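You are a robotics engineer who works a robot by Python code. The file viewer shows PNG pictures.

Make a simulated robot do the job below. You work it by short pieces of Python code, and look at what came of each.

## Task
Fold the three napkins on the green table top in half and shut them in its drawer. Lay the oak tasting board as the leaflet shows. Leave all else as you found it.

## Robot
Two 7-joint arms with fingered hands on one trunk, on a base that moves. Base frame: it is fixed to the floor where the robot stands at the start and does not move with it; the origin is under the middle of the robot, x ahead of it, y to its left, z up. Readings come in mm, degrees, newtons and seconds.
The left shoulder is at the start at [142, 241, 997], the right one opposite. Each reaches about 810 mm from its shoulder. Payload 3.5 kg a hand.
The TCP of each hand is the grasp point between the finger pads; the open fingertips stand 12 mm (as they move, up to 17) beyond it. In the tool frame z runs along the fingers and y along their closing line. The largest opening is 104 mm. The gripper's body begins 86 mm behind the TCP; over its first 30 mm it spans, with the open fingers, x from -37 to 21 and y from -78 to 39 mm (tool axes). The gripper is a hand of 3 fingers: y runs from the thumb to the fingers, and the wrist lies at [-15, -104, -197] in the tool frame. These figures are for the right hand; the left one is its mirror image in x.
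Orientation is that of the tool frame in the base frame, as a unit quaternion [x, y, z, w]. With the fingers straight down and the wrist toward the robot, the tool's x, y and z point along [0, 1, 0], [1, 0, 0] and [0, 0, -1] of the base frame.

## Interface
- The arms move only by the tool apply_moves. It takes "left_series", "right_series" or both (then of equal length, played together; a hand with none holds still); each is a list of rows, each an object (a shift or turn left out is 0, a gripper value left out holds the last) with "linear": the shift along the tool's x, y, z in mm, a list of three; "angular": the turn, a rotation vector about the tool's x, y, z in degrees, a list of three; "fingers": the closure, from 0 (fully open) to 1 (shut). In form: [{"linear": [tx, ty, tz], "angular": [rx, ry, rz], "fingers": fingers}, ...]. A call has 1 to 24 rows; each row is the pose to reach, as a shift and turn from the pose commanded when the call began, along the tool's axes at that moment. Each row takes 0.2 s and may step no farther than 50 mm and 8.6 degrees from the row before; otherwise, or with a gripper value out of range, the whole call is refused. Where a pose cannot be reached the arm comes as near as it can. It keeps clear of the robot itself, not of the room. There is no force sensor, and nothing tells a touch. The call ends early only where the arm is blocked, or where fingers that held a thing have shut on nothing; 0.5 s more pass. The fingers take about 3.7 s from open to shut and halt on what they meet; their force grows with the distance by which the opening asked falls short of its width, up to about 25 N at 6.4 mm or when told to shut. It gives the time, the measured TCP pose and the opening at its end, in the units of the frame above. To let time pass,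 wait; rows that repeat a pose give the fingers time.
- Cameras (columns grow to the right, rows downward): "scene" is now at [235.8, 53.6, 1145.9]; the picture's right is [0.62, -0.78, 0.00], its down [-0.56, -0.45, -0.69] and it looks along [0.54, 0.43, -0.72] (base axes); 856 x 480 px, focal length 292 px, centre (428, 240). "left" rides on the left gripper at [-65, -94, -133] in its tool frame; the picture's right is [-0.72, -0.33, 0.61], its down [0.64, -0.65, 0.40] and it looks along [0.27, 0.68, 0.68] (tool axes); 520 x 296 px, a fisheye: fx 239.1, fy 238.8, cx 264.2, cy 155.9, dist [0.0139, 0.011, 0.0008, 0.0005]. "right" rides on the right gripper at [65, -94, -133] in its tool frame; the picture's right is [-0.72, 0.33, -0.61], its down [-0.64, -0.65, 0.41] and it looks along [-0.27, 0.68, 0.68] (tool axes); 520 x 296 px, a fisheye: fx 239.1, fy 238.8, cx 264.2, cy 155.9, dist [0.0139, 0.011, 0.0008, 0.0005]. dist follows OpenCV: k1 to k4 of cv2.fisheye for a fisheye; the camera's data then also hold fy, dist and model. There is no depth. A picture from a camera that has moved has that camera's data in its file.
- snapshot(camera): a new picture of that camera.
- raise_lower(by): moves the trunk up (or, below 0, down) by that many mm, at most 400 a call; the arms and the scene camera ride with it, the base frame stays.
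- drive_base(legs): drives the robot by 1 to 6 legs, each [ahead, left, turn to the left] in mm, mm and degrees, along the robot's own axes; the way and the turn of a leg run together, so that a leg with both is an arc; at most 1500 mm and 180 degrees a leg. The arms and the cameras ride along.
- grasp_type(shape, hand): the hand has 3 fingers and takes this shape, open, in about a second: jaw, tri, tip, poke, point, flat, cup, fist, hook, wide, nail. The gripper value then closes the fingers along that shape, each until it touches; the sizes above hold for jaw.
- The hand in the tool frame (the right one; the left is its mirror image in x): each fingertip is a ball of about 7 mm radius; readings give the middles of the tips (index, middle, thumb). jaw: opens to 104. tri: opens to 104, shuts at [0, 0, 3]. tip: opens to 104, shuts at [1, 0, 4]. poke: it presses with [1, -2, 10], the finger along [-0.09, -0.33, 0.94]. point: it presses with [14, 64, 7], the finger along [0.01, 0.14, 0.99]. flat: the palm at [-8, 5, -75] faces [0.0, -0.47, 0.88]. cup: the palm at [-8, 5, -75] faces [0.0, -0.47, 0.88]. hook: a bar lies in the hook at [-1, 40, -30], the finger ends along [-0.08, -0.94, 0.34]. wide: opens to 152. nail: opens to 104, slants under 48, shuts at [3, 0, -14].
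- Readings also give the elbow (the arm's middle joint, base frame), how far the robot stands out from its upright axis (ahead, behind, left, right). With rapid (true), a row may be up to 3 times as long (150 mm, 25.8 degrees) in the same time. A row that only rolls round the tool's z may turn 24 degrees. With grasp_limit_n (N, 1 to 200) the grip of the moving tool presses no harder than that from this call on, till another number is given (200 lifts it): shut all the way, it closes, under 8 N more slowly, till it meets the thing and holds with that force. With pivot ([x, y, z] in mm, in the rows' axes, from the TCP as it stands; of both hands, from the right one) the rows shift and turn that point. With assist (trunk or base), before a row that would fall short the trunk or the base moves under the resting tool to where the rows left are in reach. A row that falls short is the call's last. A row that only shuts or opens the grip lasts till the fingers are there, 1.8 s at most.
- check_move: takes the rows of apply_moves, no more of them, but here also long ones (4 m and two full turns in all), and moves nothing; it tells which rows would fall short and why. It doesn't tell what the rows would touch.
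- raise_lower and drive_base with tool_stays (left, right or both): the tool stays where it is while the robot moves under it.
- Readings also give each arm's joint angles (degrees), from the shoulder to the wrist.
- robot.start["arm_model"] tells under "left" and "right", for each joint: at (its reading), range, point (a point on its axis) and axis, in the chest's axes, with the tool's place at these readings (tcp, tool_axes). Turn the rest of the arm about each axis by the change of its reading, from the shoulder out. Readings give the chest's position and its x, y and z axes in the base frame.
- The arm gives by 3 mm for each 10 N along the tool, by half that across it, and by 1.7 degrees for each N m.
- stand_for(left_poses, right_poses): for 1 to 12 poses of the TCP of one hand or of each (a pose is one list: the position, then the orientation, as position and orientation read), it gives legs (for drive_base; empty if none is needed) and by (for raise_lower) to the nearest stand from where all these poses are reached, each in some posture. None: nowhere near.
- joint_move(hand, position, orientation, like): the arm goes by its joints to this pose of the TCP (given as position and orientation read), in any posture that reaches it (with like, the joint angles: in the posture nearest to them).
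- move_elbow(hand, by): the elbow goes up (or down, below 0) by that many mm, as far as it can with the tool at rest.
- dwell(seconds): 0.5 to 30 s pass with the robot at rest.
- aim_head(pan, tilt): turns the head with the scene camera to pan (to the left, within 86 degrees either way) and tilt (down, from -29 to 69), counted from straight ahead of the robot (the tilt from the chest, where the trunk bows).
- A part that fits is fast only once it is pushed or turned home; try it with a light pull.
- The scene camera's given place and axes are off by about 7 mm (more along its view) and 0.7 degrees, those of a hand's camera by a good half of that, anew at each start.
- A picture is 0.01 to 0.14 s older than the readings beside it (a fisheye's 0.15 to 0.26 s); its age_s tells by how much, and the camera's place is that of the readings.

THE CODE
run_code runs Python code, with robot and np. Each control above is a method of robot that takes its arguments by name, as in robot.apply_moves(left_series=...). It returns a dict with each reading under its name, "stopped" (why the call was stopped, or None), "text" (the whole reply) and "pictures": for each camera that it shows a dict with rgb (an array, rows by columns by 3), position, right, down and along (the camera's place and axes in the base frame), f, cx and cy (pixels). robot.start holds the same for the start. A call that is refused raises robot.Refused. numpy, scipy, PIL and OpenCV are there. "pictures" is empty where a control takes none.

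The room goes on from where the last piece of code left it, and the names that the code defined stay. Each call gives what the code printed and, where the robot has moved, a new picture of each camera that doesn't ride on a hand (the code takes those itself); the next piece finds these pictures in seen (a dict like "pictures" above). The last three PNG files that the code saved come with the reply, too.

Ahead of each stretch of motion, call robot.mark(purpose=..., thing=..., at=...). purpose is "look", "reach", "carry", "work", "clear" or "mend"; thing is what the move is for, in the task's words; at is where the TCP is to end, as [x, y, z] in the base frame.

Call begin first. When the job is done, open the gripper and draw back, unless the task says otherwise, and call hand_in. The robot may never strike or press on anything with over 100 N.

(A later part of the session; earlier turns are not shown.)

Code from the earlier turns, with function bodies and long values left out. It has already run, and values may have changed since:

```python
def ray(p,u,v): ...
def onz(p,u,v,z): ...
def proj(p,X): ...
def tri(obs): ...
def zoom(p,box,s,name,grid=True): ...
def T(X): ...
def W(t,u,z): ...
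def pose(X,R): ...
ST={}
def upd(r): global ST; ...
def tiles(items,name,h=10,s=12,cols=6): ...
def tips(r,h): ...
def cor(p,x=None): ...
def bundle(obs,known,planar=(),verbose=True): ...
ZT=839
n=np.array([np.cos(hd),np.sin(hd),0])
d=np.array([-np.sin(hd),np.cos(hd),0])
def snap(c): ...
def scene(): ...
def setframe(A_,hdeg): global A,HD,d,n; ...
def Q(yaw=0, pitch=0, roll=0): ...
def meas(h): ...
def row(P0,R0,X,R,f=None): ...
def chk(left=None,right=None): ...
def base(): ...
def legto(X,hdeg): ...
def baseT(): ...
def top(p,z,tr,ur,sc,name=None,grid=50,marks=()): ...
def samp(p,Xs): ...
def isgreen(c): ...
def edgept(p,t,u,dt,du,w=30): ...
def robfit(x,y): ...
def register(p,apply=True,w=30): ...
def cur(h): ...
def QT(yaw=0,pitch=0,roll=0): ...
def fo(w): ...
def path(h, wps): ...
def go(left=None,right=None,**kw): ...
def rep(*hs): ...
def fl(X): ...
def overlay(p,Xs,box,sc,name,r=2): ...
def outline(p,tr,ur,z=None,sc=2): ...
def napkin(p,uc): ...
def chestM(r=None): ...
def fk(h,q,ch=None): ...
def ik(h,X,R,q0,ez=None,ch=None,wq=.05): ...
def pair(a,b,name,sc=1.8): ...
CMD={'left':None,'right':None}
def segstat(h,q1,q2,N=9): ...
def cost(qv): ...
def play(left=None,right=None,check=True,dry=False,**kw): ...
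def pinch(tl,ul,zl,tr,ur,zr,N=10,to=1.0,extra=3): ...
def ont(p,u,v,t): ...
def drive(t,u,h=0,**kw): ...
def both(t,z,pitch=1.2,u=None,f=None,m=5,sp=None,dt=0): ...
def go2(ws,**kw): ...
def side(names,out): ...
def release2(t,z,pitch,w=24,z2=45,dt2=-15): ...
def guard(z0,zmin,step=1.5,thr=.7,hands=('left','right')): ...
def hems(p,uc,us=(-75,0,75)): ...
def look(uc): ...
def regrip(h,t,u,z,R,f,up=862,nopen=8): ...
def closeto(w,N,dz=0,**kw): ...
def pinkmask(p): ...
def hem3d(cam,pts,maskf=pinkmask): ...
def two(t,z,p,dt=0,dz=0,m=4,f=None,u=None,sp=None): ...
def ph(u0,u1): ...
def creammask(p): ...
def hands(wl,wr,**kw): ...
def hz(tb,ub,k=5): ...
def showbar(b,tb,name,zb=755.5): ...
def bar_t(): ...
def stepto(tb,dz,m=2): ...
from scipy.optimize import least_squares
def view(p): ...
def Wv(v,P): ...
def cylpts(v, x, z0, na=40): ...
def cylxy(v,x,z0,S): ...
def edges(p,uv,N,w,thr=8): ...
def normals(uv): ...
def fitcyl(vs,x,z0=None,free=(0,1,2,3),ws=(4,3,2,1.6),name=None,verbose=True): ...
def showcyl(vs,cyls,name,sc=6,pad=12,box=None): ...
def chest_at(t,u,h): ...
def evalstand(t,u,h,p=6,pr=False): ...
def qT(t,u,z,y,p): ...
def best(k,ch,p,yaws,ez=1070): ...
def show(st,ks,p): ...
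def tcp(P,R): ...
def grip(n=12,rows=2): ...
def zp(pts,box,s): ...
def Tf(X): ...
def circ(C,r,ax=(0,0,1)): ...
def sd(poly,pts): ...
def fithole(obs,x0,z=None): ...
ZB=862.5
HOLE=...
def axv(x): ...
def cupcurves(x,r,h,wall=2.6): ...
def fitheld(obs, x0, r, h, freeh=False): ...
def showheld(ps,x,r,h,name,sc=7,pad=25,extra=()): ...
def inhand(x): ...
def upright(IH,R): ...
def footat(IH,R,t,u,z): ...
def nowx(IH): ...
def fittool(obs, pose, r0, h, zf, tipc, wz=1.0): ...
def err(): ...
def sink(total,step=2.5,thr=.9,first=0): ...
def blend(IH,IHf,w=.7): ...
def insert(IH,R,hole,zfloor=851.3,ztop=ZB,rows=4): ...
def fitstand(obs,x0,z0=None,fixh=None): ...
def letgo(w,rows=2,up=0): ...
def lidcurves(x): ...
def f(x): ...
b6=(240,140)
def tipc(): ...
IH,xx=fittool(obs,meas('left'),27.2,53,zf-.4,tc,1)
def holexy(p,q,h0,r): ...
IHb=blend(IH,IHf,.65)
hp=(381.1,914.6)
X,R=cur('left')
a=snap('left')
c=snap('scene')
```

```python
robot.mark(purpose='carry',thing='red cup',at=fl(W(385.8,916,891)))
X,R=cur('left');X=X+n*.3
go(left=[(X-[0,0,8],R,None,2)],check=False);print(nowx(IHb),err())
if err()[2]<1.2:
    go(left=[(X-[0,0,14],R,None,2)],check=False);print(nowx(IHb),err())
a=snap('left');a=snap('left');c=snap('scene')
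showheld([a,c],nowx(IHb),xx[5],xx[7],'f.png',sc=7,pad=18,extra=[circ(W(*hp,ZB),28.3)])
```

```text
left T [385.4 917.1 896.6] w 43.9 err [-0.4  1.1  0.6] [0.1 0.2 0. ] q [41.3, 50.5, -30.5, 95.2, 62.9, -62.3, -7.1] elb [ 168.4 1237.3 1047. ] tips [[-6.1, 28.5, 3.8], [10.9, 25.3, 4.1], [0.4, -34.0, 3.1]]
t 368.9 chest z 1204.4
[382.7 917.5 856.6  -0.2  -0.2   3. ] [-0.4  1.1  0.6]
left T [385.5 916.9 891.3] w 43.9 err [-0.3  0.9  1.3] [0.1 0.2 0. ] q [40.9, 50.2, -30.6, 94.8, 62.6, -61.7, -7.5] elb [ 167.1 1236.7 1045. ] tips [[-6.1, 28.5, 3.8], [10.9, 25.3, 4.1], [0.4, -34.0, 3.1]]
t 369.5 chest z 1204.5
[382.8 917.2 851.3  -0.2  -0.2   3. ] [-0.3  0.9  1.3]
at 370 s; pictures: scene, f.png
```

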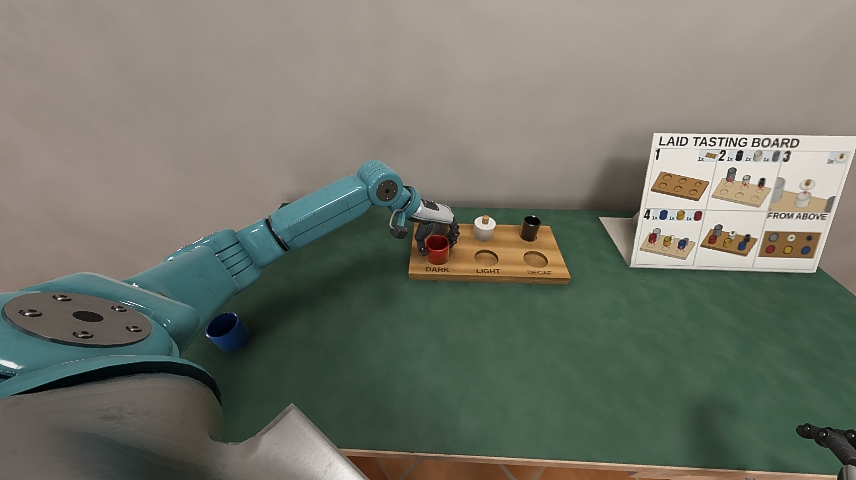

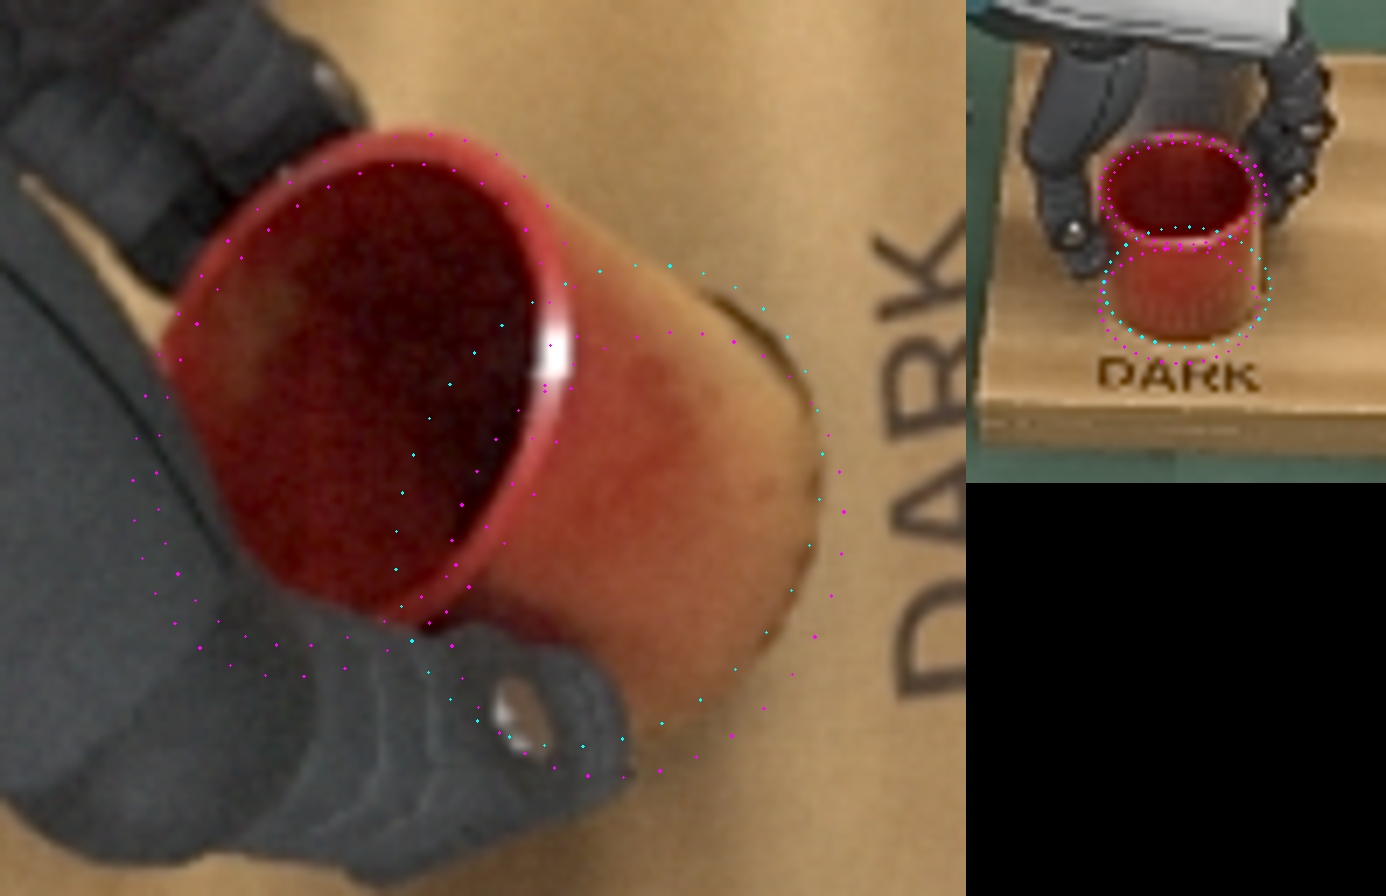

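```python
robot.mark(purpose='clear',thing='red cup',at=fl(cur('left')[0]+[0,0,45]))
letgo(72)
X,R=cur('left')
robot.mark(purpose='reach',thing='yellow cup',at=fl(W(457,1311,878)))
go(left=[(X+[0,0,42],R,None,3),(W(385,1010,955),QT(-54,2),None,4),(W(446,1307,942),QT(-20,2),fo(74),9)])
a=snap('left');a=snap('left');c=snap('scene');zoom(a,(240,140,400,290),7,'a.png')
```

```text
left T [385.3 916.9 890.2] w 71.3 err [-0.5  0.9  0.2] [ 0.1  0.2 -0.1] q [40.8, 50.2, -30.7, 94.7, 62.6, -61.6, -7.5] elb [ 167.1 1236.7 1045. ] tips [[-6.0, 42.7, 4.0], [11.1, 43.2, 4.2], [-0.1, -42.9, 3.5]]
t 370.9 chest z 1204.4
left T [ 445.2 1307.8  942.1] w 73.4 err [-0.8  0.8  0.1] [-0.  -0.2  0. ] q [29.4, 103.8, -53.3, 80.5, 126.2, -25.5, -23.5] elb [  92.9 1373.  1253. ] tips [[-6.0, 42.7, 4.0], [11.1, 44.1, 3.9], [-0.1, -44.8, 3.1]]
t 374.5 chest z 1203.8
at 375 s; pictures: scene, a.png
```

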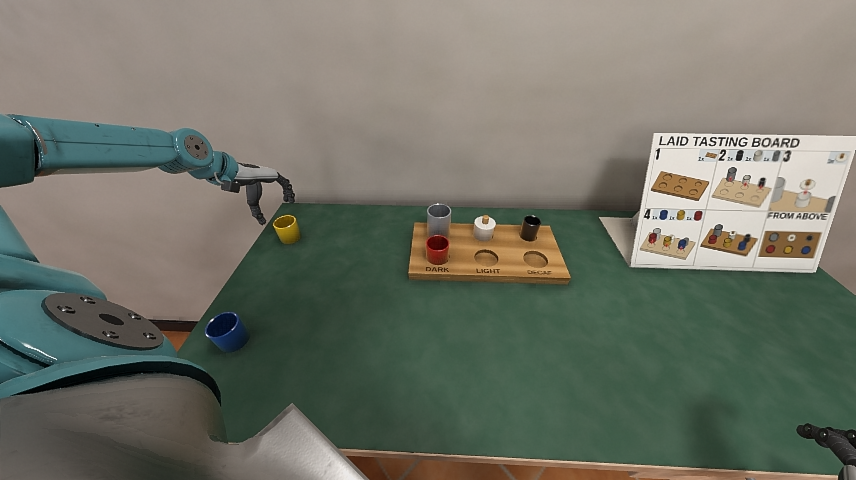

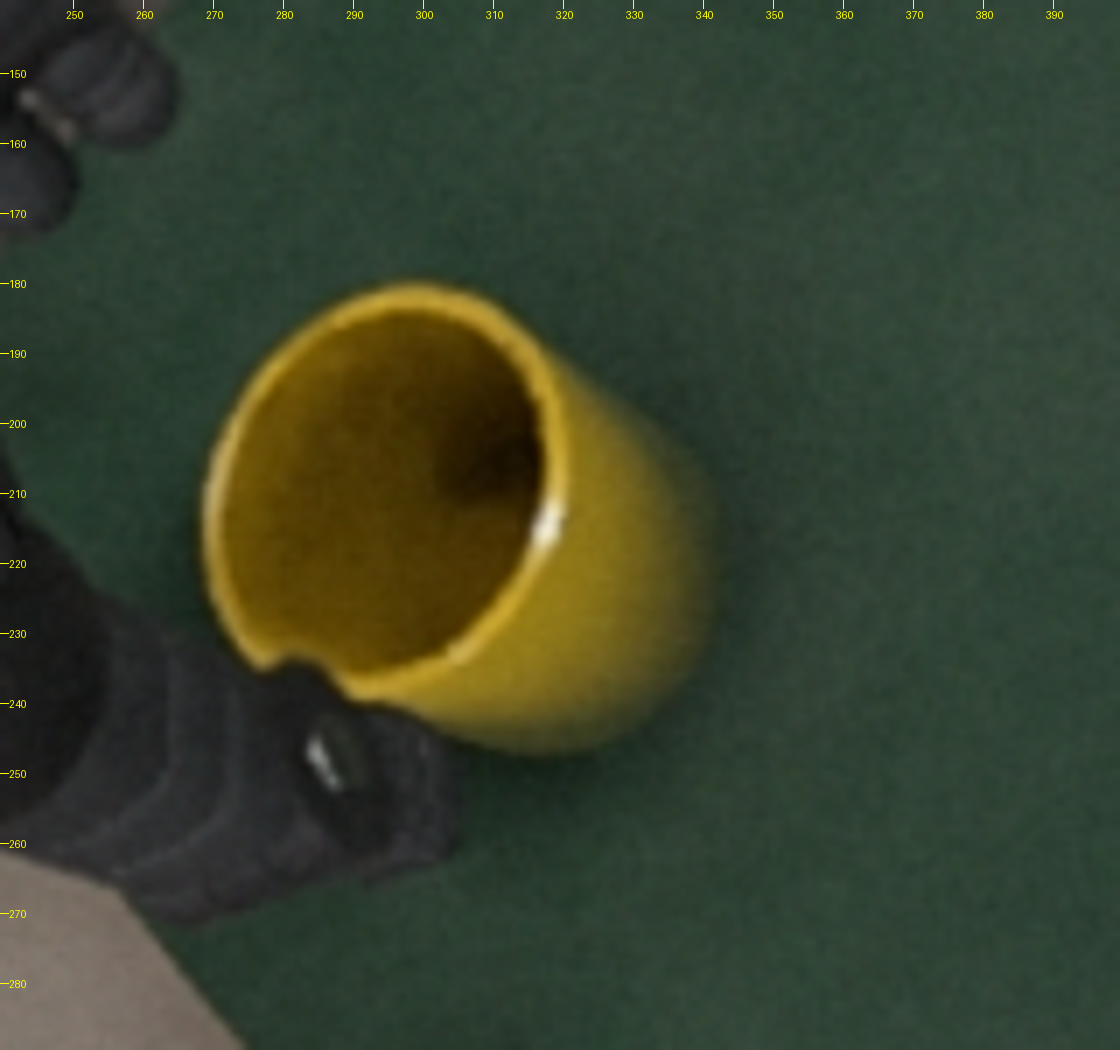

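```python
o_y=[(a,'rim',zp([(415,282),(485,298),(540,352),(568,445),(560,540),(515,615),(455,672),(390,697),(245,660),(212,600),(202,520),(225,425),(280,345),(345,297)],b6,7)),
(a,'inner',zp([(410,307),(480,332),(528,390),(545,460),(520,555),(460,635),(390,677),(250,632),(222,540),(245,440),(305,350)],b6,7))]
xy=fitstand(o_y,[457,1311,27,53],fixh=53)
assert abs(xy[0]-457)<6 and abs(xy[1]-1311)<6
R=QT(-8,2);P=W(xy[0],xy[1],875)
robot.mark(purpose='reach',thing='yellow cup',at=fl(tcp(P,R)))
go(left=[(tcp(P+[0,0,40],QT(-12,2)),QT(-12,2),None,2),(tcp(P,R),R,None,4)])
assert np.linalg.norm(err())<2.2
grip(12,1)
zf=meas('left')[0][2]-ZT;tp=np.array(ST['left_fingertips']);print(zf,tp)
assert 40<ST['left_gripper_width']<58
robot.mark(purpose='carry',thing='yellow cup',at=fl(W(*HOLE['yellow'],891)))
X,_=cur('left')
go(left=[(X+[0,0,20],R,None,2),(W(445,1275,940),QT(-12,2),None,3),(W(372,1000,975),QT(-42,2),None,7),(W(366,850,970),QT(-58,2),None,4),(W(378,804,932),QT(-62,2),None,3)])
a=snap('left');a=snap('left');c=snap('scene');zoom(a,(180,100,440,296),5.5,'a.png')
```

```text
[ 455.8 1309.9   27.7   53.     3.5] res 0.38
left T [ 456.2 1310.1  878.7] w 73.4 err [-0.3  0.8  0.2] [-0.  0. -0.] q [5.4, 98.0, -37.1, 78.6, 99.3, -15.6, 12.0] elb [ 116.5 1362.1 1226.9] tips [[-6.0, 42.7, 4.0], [11.1, 44.1, 3.9], [-0.1, -44.8, 3.1]]
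t 376.1 chest z 1205.7
left T [ 456.1 1310.   879. ] w 44.1 err [-0.5  0.7  0.5] [-0.  0. -0.] q [5.5, 98.0, -37.1, 78.6, 99.4, -15.6, 12.0] elb [ 116.5 1362.1 1226.9] tips [[-5.8, 28.5, 4.1], [10.7, 25.6, 4.5], [1.0, -33.0, 3.2]]
t 378.2 chest z 1205.7
40.0 [[ -5.8  28.5   4.1]
 [ 10.7  25.6   4.5]
 [  1.  -33.    3.2]]
left T [377.5 804.7 931.9] w 43.9 err [-0.5  0.7 -0.1] [ 0.2  0.2 -0.1] q [-61.1, 145.4, 39.4, 87.4, 97.2, -17.0, 21.3] elb [ 230.3 1119.4 1276. ] tips [[-5.8, 28.5, 4.1], [10.7, 25.6, 4.5], [0.3, -33.0, 3.1]]
t 382.4 chest z 1204.5
at 382 s; pictures: scene, a.png
```

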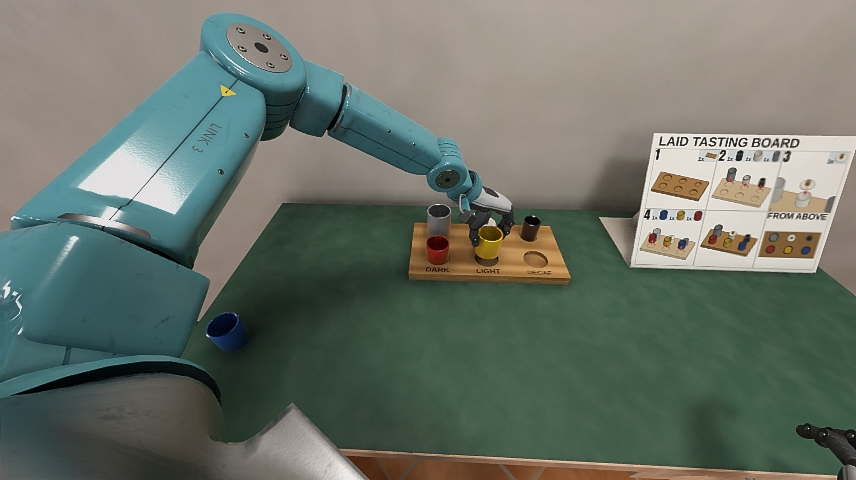

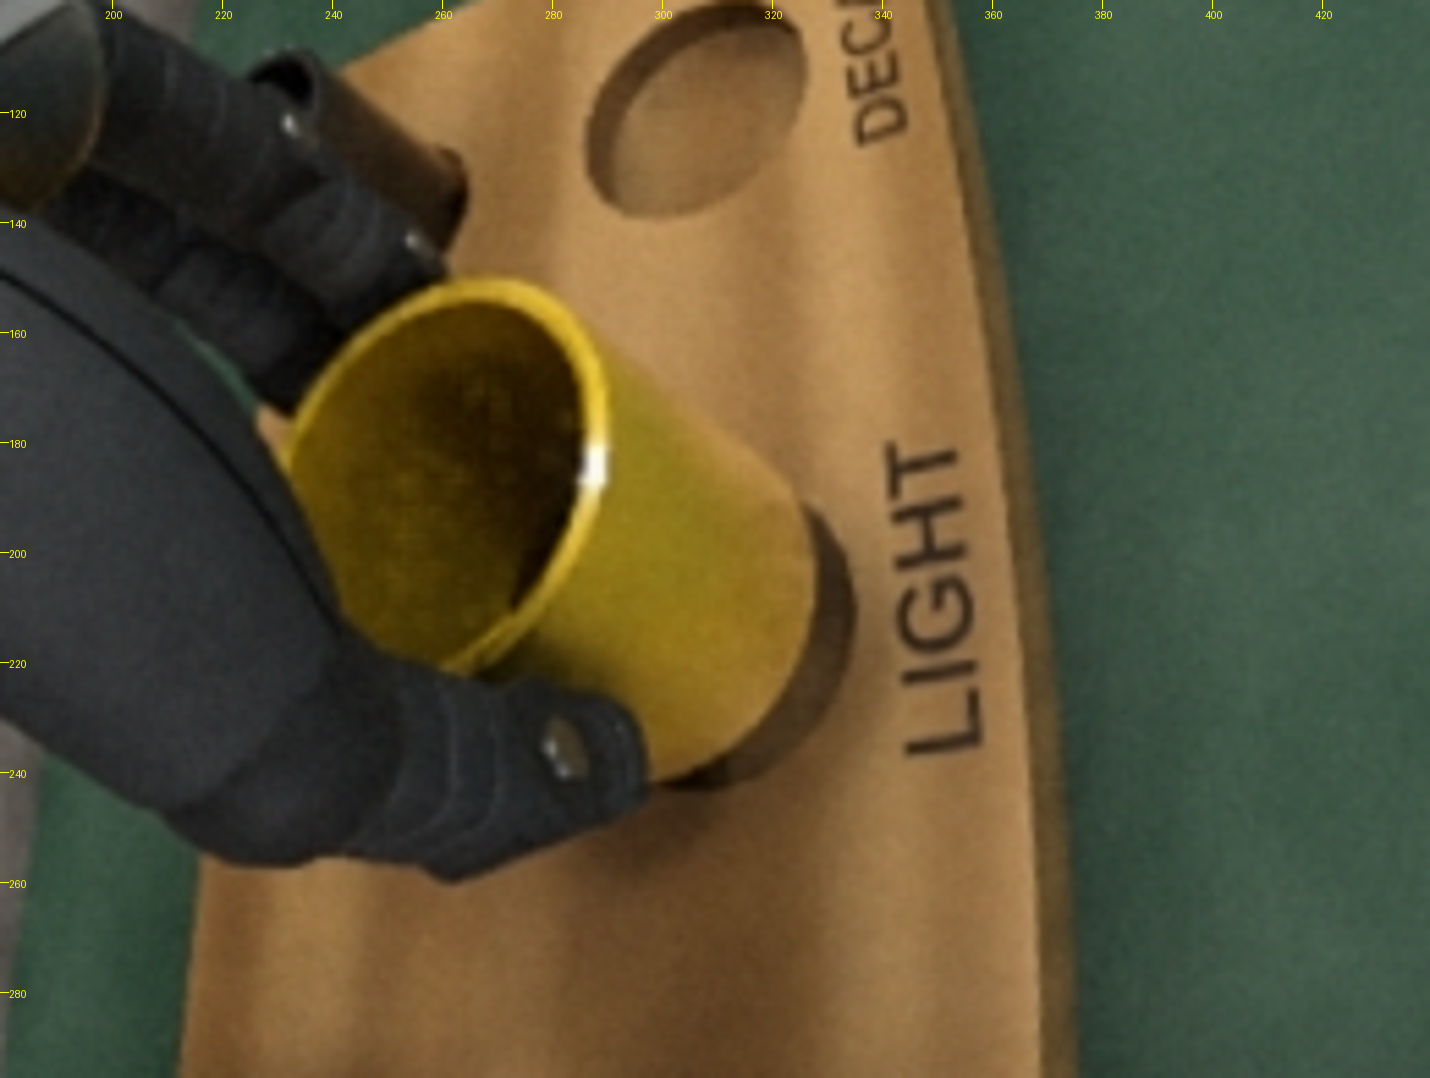

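```python
bh=(180,100)
obs=[(a,'sil',zp([(612,350),(690,405),(765,460),(803,505),(817,570),(810,630),(785,690),(745,740),(700,770),(660,781)],bh,5.5)),
(a,'rim',zp([(285,455),(318,382),(380,316),(440,285),(497,276),(553,296),(592,348),(609,420),(601,505),(570,575),(520,642)],bh,5.5)),
(a,'inner',zp([(345,385),(410,325),(485,301),(540,322),(577,380),(584,445),(564,525),(522,603),(465,652)],bh,5.5))]
tc=tipc();print(tc);tc=np.array([tc[0]*.3,tc[1]])
IH,xx=fittool(obs,meas('left'),27.2,53,zf-.2,tc,1)
IHf,xf=fittool(obs,meas('left'),27.2,53,zf-.2,tc,.01)
print('yellow',HOLE['yellow'],holexy(a,zp([(805,502),(838,540),(857,605),(845,675),(805,735),(750,780),(700,792),(665,788)],bh,5.5),HOLE['yellow'],28.3))
print('blue',HOLE['blue'],holexy(a,zp([(735,1),(790,22),(808,70),(790,135),(730,200),(655,219),(603,200),(584,150),(603,80),(660,22)],bh,5.5),HOLE['blue'],28.3))
IHb=blend(IH,IHf,.65);R=upright(IHb,cur('left')[1]);hp=(383.4,801.5)
print(go(left=[(footat(IHb,R,*hp,875),R,None,2),(footat(IHb,R,*hp,850),R,None,4)],dry=True))
q,e,pts=ik('left',footat(IHb,R,*hp,850),R,np.array(ST['left_joint angles']));print(np.round(q),e)
```

```text
[-2.7 -2.2]
foot [-2.5 -2.3 39.6] tilt [-0.2  2.2] r,wall,h [27.2  3.5 53.7] res 0.42 centre [-2.6 -0.9  3.3]
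foot [-3.1 -3.4 37.3] tilt [-0.1  2.4] r,wall,h [27.   3.5 52.5] res 0.42 centre [-3.1 -2.   3.3]
yellow (383.3, 801.0) (array([382.9, 799.9]), 0.32)
blue (384.3, 685.3) (array([383.7, 686.9]), 0.34)
left rows 6 max step 10.6 0.2
left hand would fall short: row 5, 6 (row 5: joint 1, 2 at its end (1 is at the shoulder); short by 7.0 mm and 0.0 degrees; another posture of the arm reaches the last pose; with assist the robot looks for a place from which the rows are in reach)
False
[-66. 147.  37.  84.  94. -11.  24.] 6.94486014658516
at 382 s; pictures: scene
```

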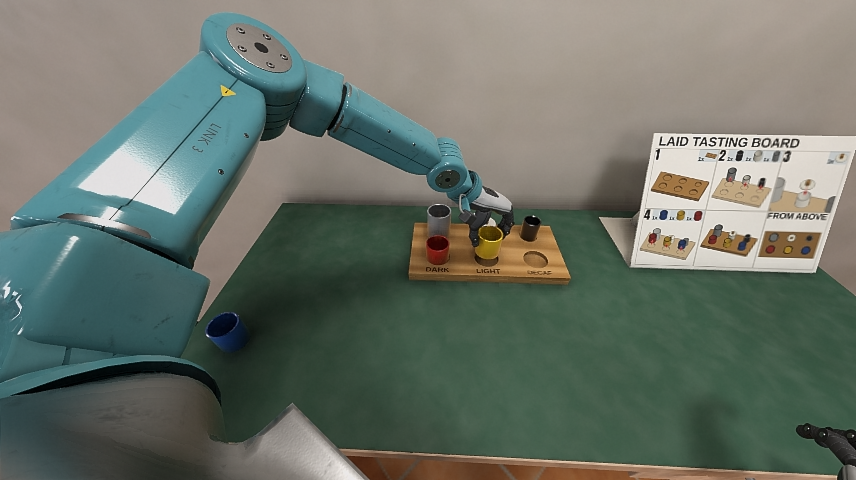

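```python
robot.mark(purpose='carry',thing='yellow cup',at=fl(footat(IHb,R,*hp,851)))
upd(robot.raise_lower(by=-45,tool_stays='both'));CMD['left']=CMD['right']=None;print(ST.get('stopped'));rep()
ok=go(left=[(footat(IHb,R,*hp,875),R,None,2),(footat(IHb,R,*hp,850),R,None,4)],dry=True)
if ok:
    go(left=[(footat(IHb,R,*hp,876),R,None,2),(footat(IHb,R,*hp,865),R,None,2)]);print(nowx(IHb))
    a=snap('left');a=snap('left');c=snap('scene')
    zoom(a,(220,135,350,255),9,'a.png');x_,y_=proj(c,W(*hp,875)).astype(int);zoom(c,(x_-25,y_-32,x_+25,y_+26),16,'c.png')
```

```text
None
left T [377.9 804.7 933.3] w 43.9  q [-51.6, 142.3, 39.9, 93.4, 98.0, -21.7, 21.9] elb [ 233.6 1134.2 1258. ] tips [[-5.8, 28.5, 4.1], [10.7, 25.6, 4.5], [0.3, -32.9, 2.2]]
right T [ -0.7 448.2 906.1] w 59.0  q [10.2, 75.0, -38.0, 138.1, -30.8, -55.5, 95.3] elb [-438.7  448.  1062. ] tips [[5.3, 36.9, 3.8], [-10.2, 37.0, 4.6], [0.1, -37.2, 3.3]]
t 383.8 chest z 1160.1
left rows 6 max step 11.2 0.3
every row is in reach
left T [386.8 801.8 903.6] w 43.9 err [ 0.2  0.2 -1.1] [ 0.   0.1 -0.1] q [-56.5, 143.6, 39.8, 89.8, 97.1, -18.3, 21.2] elb [ 239.3 1123.5 1239. ] tips [[-5.8, 28.5, 4.1], [10.7, 25.6, 4.5], [0.3, -32.9, 2.2]]
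t 384.8 chest z 1160.2
[383.7 801.7 863.9  -0.1  -0.1   3. ]
at 385 s; pictures: scene, a.png, c.png
```

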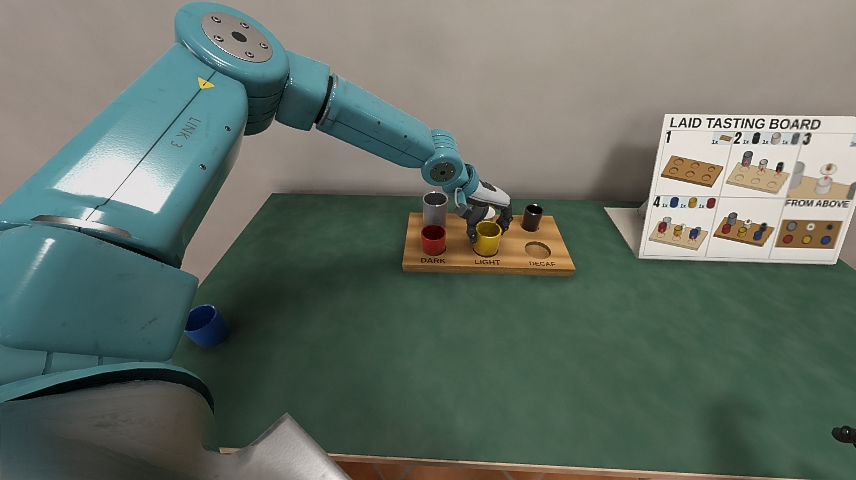

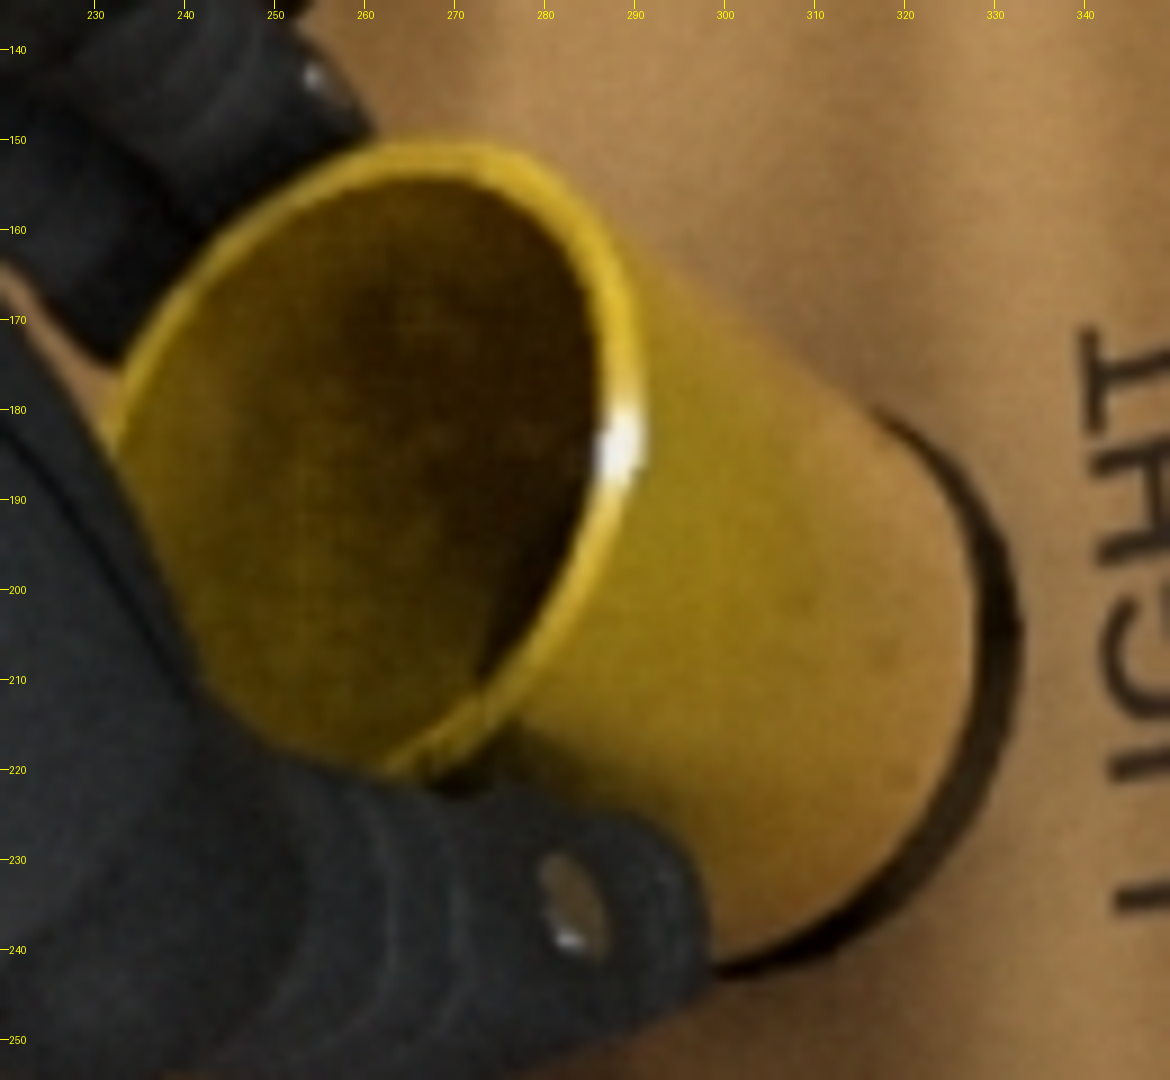

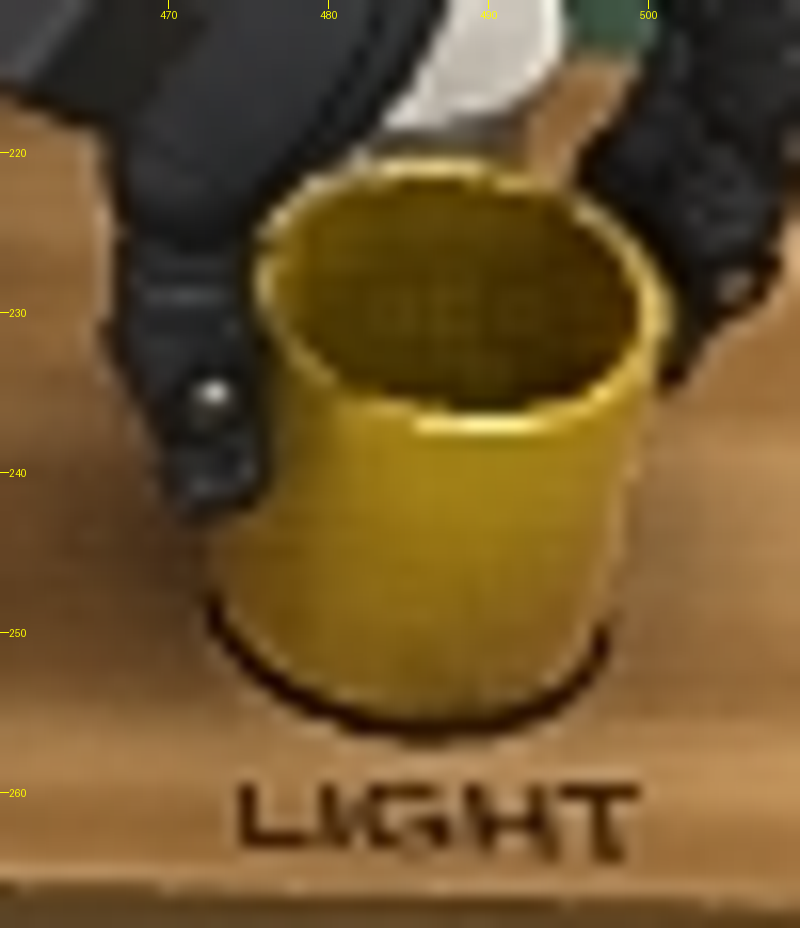

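```python
zoom(a,(255,70,385,190),9,'a.png')
b7=(220,135)
qh=zp([(875,405),(935,442),(990,520),(1023,630),(1008,740),(955,850),(880,925),(800,965),(725,978)],b7,9)
print(holexy(a,qh,hp,28.3),T(a['position']))
r=robot.snapshot(camera='left');print(T(cor(dict(r['pictures']['left'],cam='left'))['position']))
```

```text
(array([382.2, 801.5]), 0.4) [ 285.2  860.7 1024.7]
[ 285.2  860.7 1024.7]
at 385 s; pictures: a.png
```

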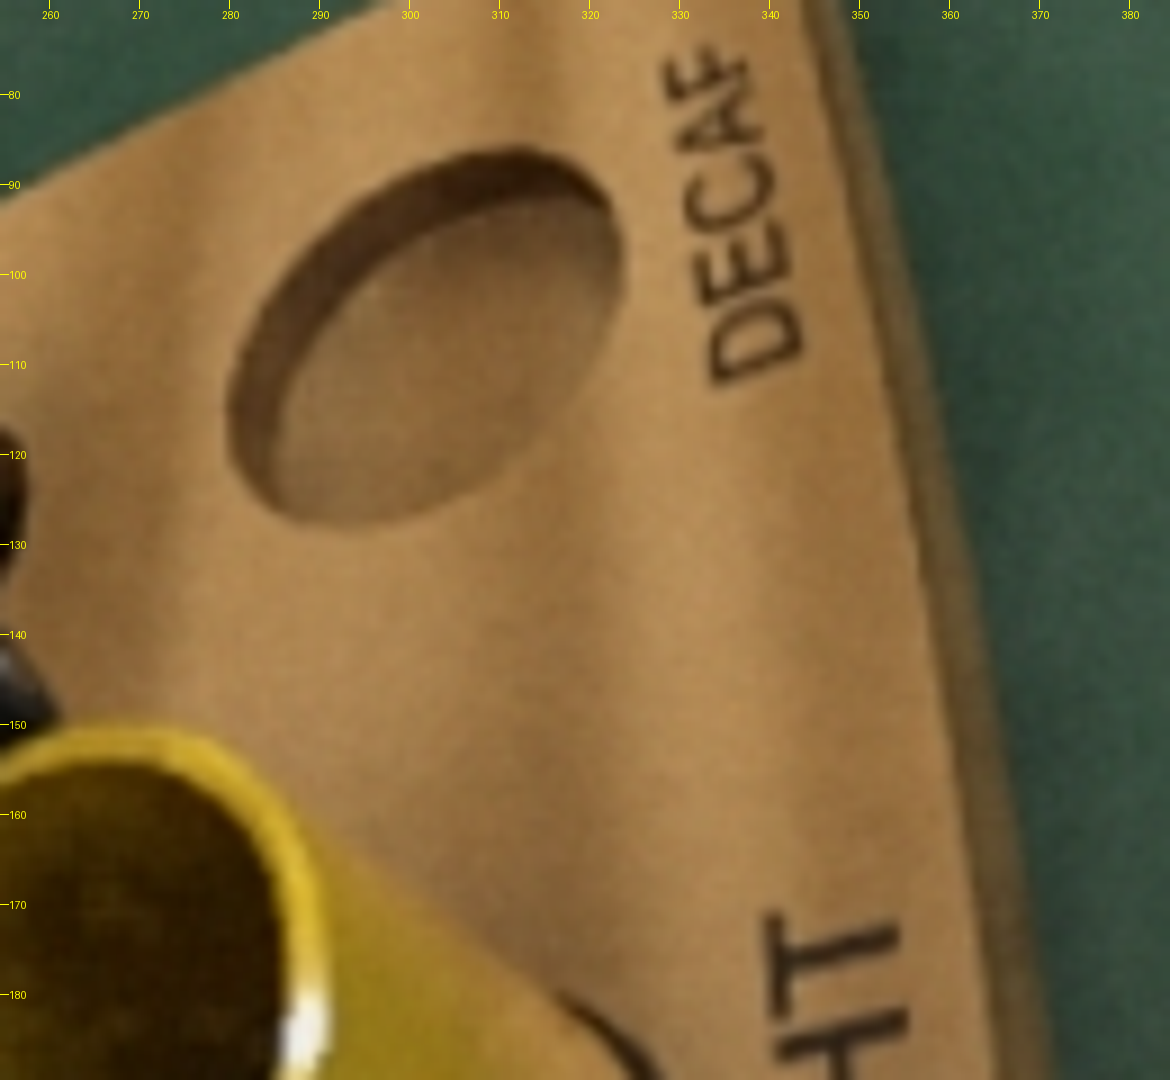

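```python
qb=zp([(520,145),(585,175),(620,230),(627,280),(600,365),(500,470),(420,517),(350,532),(280,517),(240,475),(224,410),(245,335),(320,240),(420,170)],(255,70),9)
print(holexy(a,qb,HOLE['blue'],28.3))
def f(x): return np.r_[sd(proj(a,circ(W(x[0],x[1],x[2]),x[3])),qh),sd(proj(a,circ(W(x[0]+x[4],x[1]-115.4,x[2]),x[3])),qb),(x[4]-.9)*1]
o=least_squares(f,[383,801,862.5,28.3,.9]);print(np.round(o.x,1),np.std(o.fun))
```

```text
(array([382.3, 689.6]), 0.33)
[384.2 799.9 857.3  28.4   1. ] 0.2802143649321186
at 385 s; pictures: none, as the robot has not moved
```

```python
X,R=cur('left');X=X-n*.6
go(left=[(X-[0,0,9],R,None,2)],check=False);print(nowx(IHb),err())
a3=snap('left');a3=snap('left');zoom(a3,(220,135,350,255),6,'a3.png')
if err()[2]<.5:
    go(left=[(X-[0,0,14.5],R,None,2)],check=False);print(nowx(IHb),err())
a=snap('left');a=snap('left');c=snap('scene')
showheld([a,c],nowx(IHb),xx[5],xx[7],'f.png',sc=7,pad=18,extra=[circ(W(*hp,ZB),28.3)])
```

```text
left T [385.9 801.4 894.9] w 43.9 err [-0.1 -0.3 -0.8] [ 0.   0.1 -0.1] q [-57.1, 144.2, 38.8, 89.7, 95.5, -16.9, 23.1] elb [ 240.1 1120.  1237. ] tips [[-5.8, 28.5, 4.1], [10.7, 25.6, 4.5], [0.3, -32.9, 2.2]]
t 385.5 chest z 1160.1
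[382.8 801.3 855.2  -0.1  -0.1   3. ] [-0.1 -0.3 -0.8]
left T [385.5 801.5 890.7] w 44.5 err [-0.5 -0.2  0.5] [ 0.   0.1 -0.1] q [-57.6, 144.5, 38.5, 89.5, 94.8, -16.2, 23.8] elb [ 240.7 1118.7 1235. ] tips [[-5.8, 28.5, 4.1], [10.7, 25.6, 4.5], [0.3, -32.9, 2.2]]
t 386.2 chest z 1160.2
[382.3 801.3 851.   -0.1  -0.1   3. ] [-0.5 -0.2  0.5]
at 386 s; pictures: scene, a3.png, f.png
```

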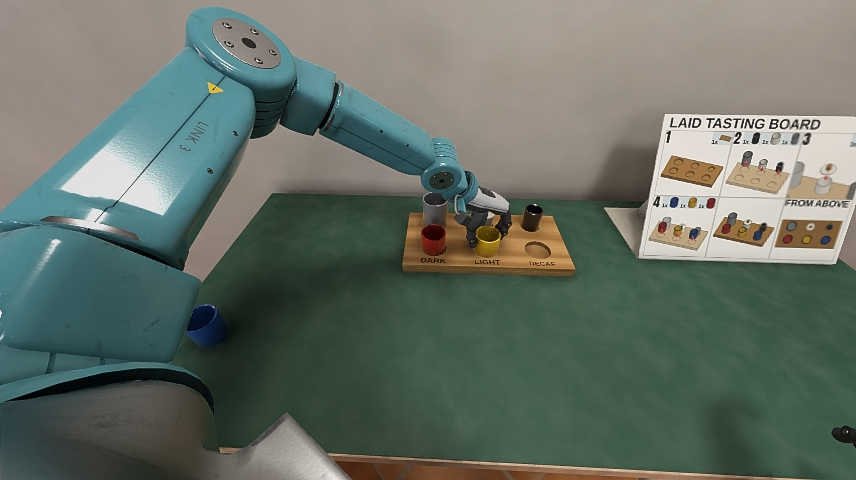

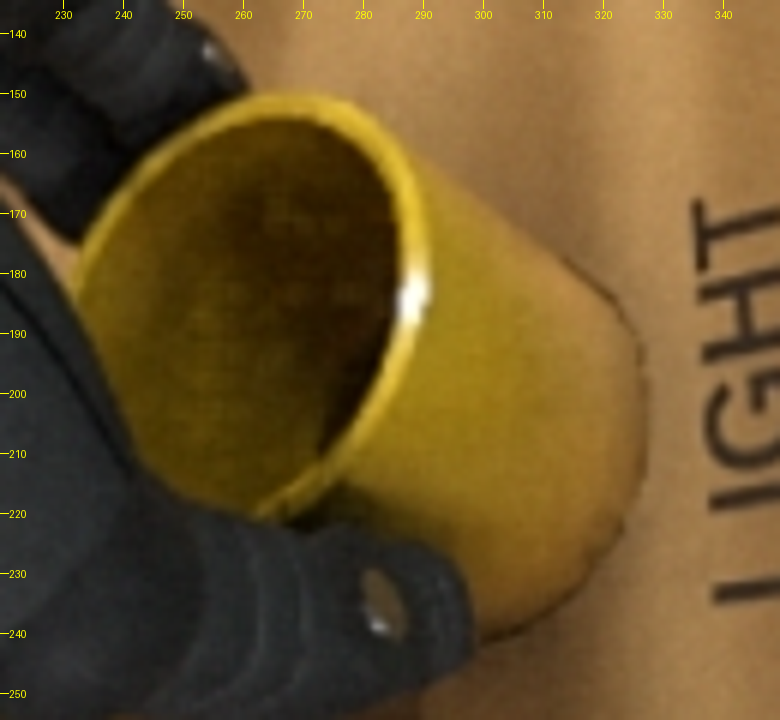

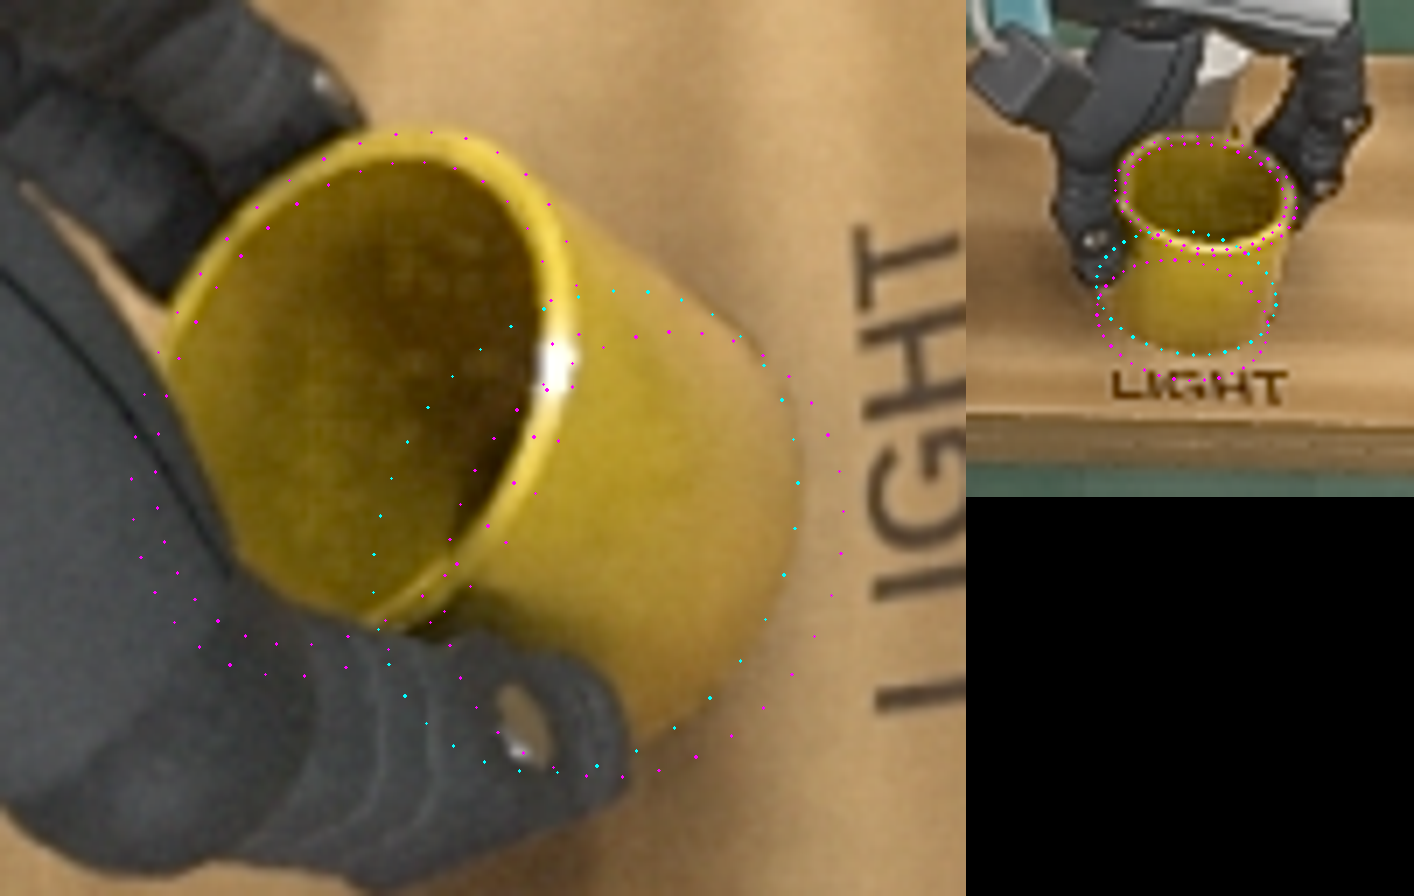

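```python
robot.mark(purpose='clear',thing='yellow cup',at=fl(cur('left')[0]+[0,0,80]))
letgo(72)
X,R=cur('left')
bt=baseT();hh=np.radians(bt[2])
def rel(ah,le): return bt[0]+ah*np.cos(hh)-le*np.sin(hh),bt[1]+ah*np.sin(hh)+le*np.cos(hh)
go(left=[(X+[0,0,45],R,None,3),(W(*rel(575,262),972),QT(bt[2]-25,2),fo(74),3)])
assert meas('left')[0][2]>965
robot.mark(purpose='reach',thing='blue cup',at=fl(W(163,1301,878)))
drive(-447,1090,-5)
c=snap('scene');register(c);rep()
a=snap('left');a=snap('left');zoom(a,(240,140,400,290),7,'a.png')
```

```text
left T [385.4 802.  889.6] w 73.1 err [-0.7  0.3 -0.6] [ 0.   0.1 -0.1] q [-57.6, 144.5, 38.3, 89.5, 94.6, -16.1, 24.1] elb [ 240.7 1118.7 1235. ] tips [[-6.5, 42.4, 4.7], [10.8, 42.4, 4.2], [0.4, -45.6, 2.8]]
t 387.6 chest z 1160.2
left T [379.7 862.8 970.5] w 73.4 err [-0.3  0.5 -1.5] [-0.5 -0.2  0. ] q [-41.5, 132.3, 36.2, 101.8, 96.1, -26.4, 23.5] elb [ 215.4 1194.3 1274. ] tips [[-6.5, 42.4, 4.7], [10.7, 43.7, 3.6], [0.4, -45.6, 2.8]]
t 389.2 chest z 1160.2
leg [-237.9   70.4   27.3] base [-451.1 1088.9   -5.4]
reg: dt -3.8 dH -0.36 n 55/55 du -1.4 [-1.4] 0 35
reg: dt -0.1 dH -0.01 n 55/55 du 0.0 [0.] 0 35
base [-454.1 1087.4   -5.1]
left T [ 150.1 1290.6  971.4] w 73.4  q [-41.6, 132.4, 36.5, 101.5, 96.8, -27.0, 22.9] elb [-145.2 1511.8 1274. ] tips [[-6.5, 42.4, 4.7], [10.7, 43.7, 3.6], [-0.5, -44.2, 2.9]]
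right T [ -3.4 749.5 905.5] w 59.0  q [10.2, 74.9, -38.1, 138.0, -30.9, -55.4, 95.3] elb [-394.  552. 1061.] tips [[5.3, 36.9, 3.8], [-10.2, 37.0, 4.6], [0.1, -37.2, 3.3]]
t 391.3 chest z 1160.2
at 391 s; pictures: scene, a.png
```

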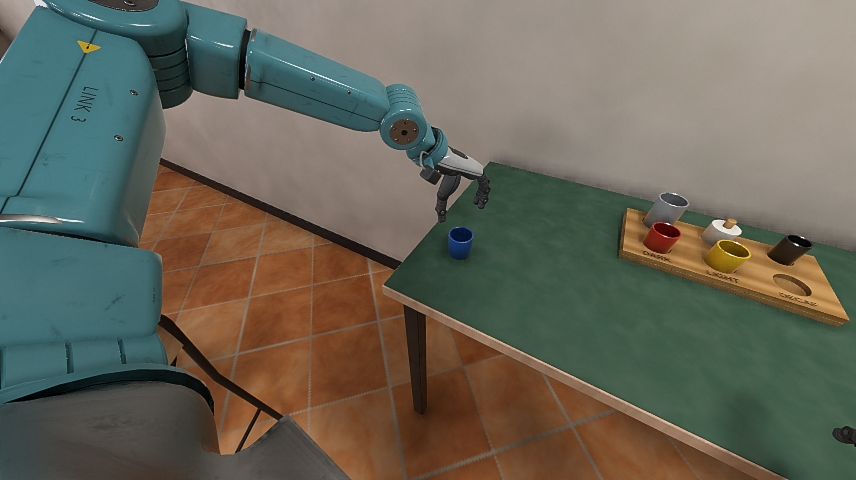

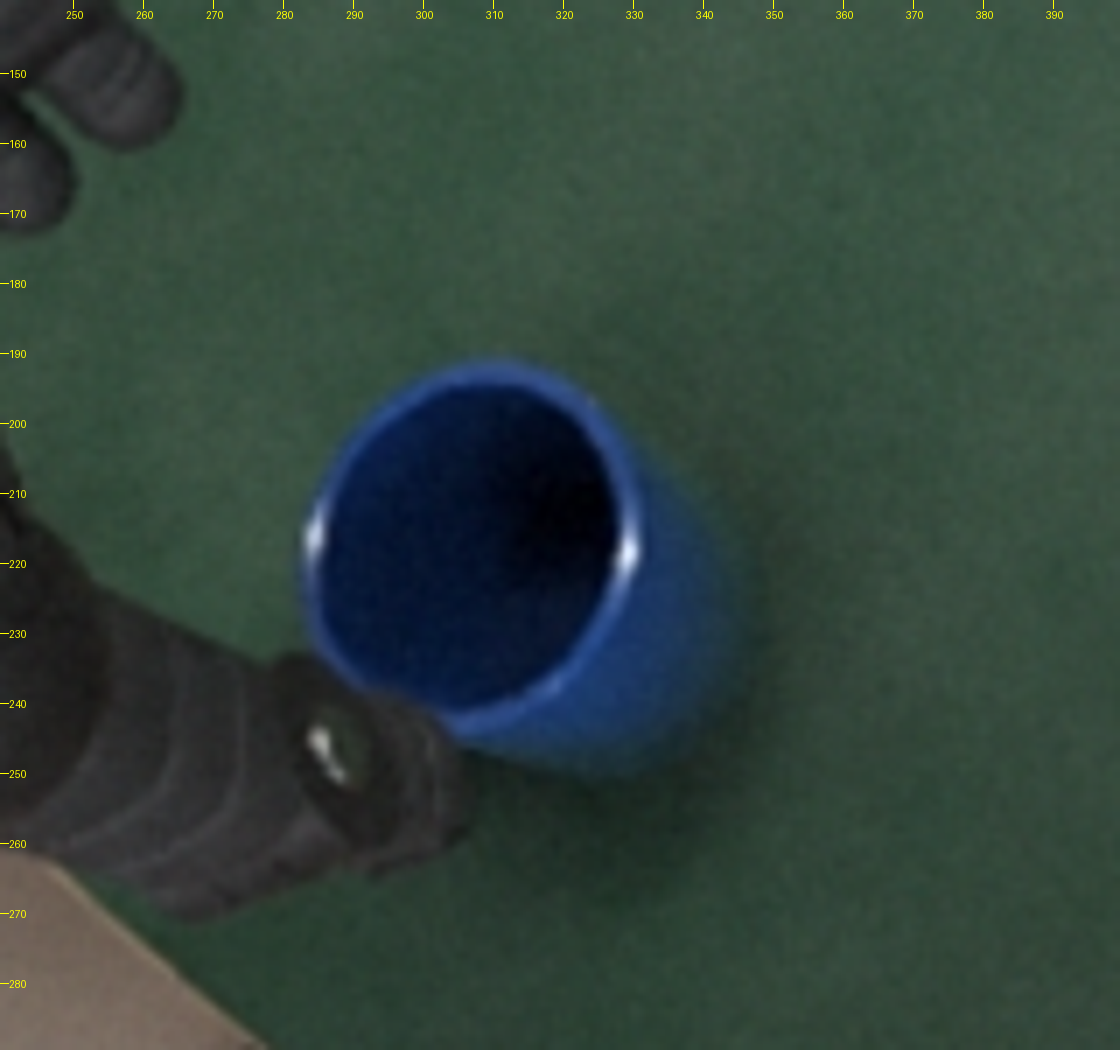

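```python
o_b=[(a,'rim',zp([(500,358),(565,375),(618,430),(642,515),(632,595),(590,668),(530,720),(460,737),(330,672),(302,610),(300,545),(325,465),(375,403),(435,367)],b6,7)),
(a,'inner',zp([(495,383),(560,403),(603,455),(617,525),(598,605),(545,675),(470,712),(350,665),(322,590),(338,490),(395,420)],b6,7))]
xb=fitstand(o_b,[164,1293,27,53],fixh=53)
xs=fitcyl([view(c)],[164,1293,26.3,53],name='scene',free=(0,1))
assert np.hypot(*(xb[:2]-xs[:2]))<5
pb=(xb[:2]+xs[:2])/2
R=QT(-24,2);P=W(*pb,875)
robot.mark(purpose='reach',thing='blue cup',at=fl(tcp(P,R)))
go(left=[(tcp(P+[0,0,42],R),R,None,3),(tcp(P,R),R,None,4)])
assert np.linalg.norm(err())<2.4
grip(12,1)
zf=meas('left')[0][2]-ZT;tp=np.array(ST['left_fingertips']);print(zf,tp)
assert 40<ST['left_gripper_width']<58
robot.mark(purpose='carry',thing='blue cup',at=fl(W(384,685,891)))
X,_=cur('left')
go(left=[(X+[0,0,22],R,None,2),(X+[0,0,97],QT(-32,2),None,4)])
```

```text
[ 164.2 1292.6   28.    53.     3.8] res 0.26
scene [ 164.  1293.1   26.3   53. ] med res 0.33 n 62
left T [ 165.9 1291.3  878.8] w 73.4 err [ 1.2 -0.7  0.3] [-0.  -0.   0.1] q [-54.8, 137.9, 34.3, 97.1, 66.7, -19.3, 56.0] elb [-109.2 1488.1 1237. ] tips [[-6.5, 42.4, 4.7], [10.7, 43.7, 3.6], [-0.5, -44.2, 2.9]]
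t 393.6 chest z 1160.2
left T [ 165.9 1291.3  878.7] w 44.5 err [ 1.2 -0.7  0.2] [-0.  -0.  -0.1] q [-54.8, 137.9, 34.3, 97.1, 66.7, -19.3, 56.1] elb [-109.2 1488.1 1237. ] tips [[-5.8, 29.8, 4.5], [11.0, 28.6, 4.7], [-0.1, -33.3, 2.6]]
t 395.5 chest z 1160.2
39.700000000000045 [[ -5.8  29.8   4.5]
 [ 11.   28.6   4.7]
 [ -0.1 -33.3   2.6]]
left T [ 165.8 1291.8  975.8] w 44.8 err [ 1.1 -0.2  0.3] [-0.1  0.1  0.1] q [-44.8, 132.7, 40.5, 96.6, 102.5, -28.9, 14.6] elb [-138.7 1509.4 1266. ] tips [[-6.5, 29.1, 3.5], [11.0, 28.6, 4.7], [0.8, -33.0, 2.6]]
t 397.1 chest z 1160.1
at 397 s; pictures: scene
```

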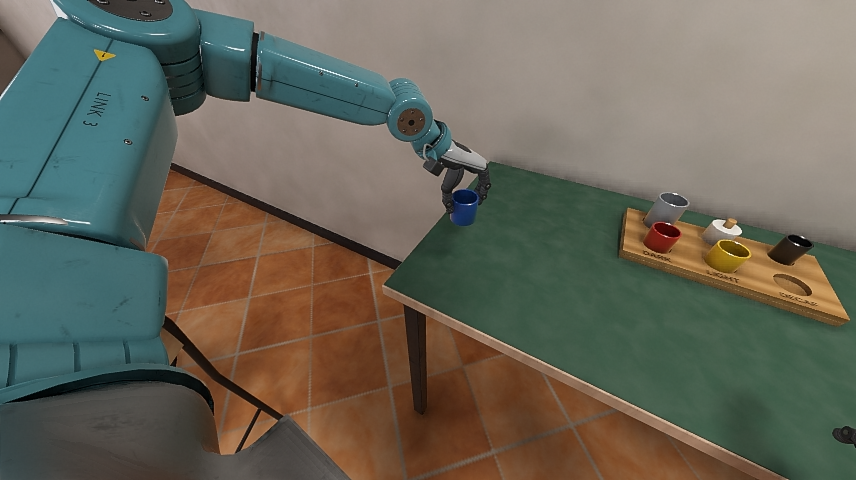

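```python
assert meas('left')[0][2]>970 and ST['left_gripper_width']>40
drive(-283,778,-32)
c=snap('scene');rep()
a=snap('left');a=snap('left');zoom(a,(180,100,440,296),5.5,'a.png');zoom(c,(330,175,540,290),7,'c.png')
```

```text
leg [ 263.5 -241.3  -26.9] base [-279.5  774.8  -31.8]
left T [362.5 684.4 975.4] w 44.8  q [-44.8, 132.8, 40.5, 96.6, 102.4, -29.0, 14.7] elb [ 186.3 1015.8 1266. ] tips [[-6.5, 29.1, 3.5], [11.0, 28.6, 4.7], [0.8, -33.0, 2.6]]
right T [-29.6 273.9 904.3] w 59.0  q [10.1, 74.9, -38.0, 138.0, -30.9, -55.3, 95.4] elb [-468.2  271.5 1062. ] tips [[5.3, 36.9, 3.8], [-10.2, 37.0, 4.6], [0.1, -37.2, 3.3]]
t 399.3 chest z 1160.0
at 399 s; pictures: scene, a.png, c.png
```

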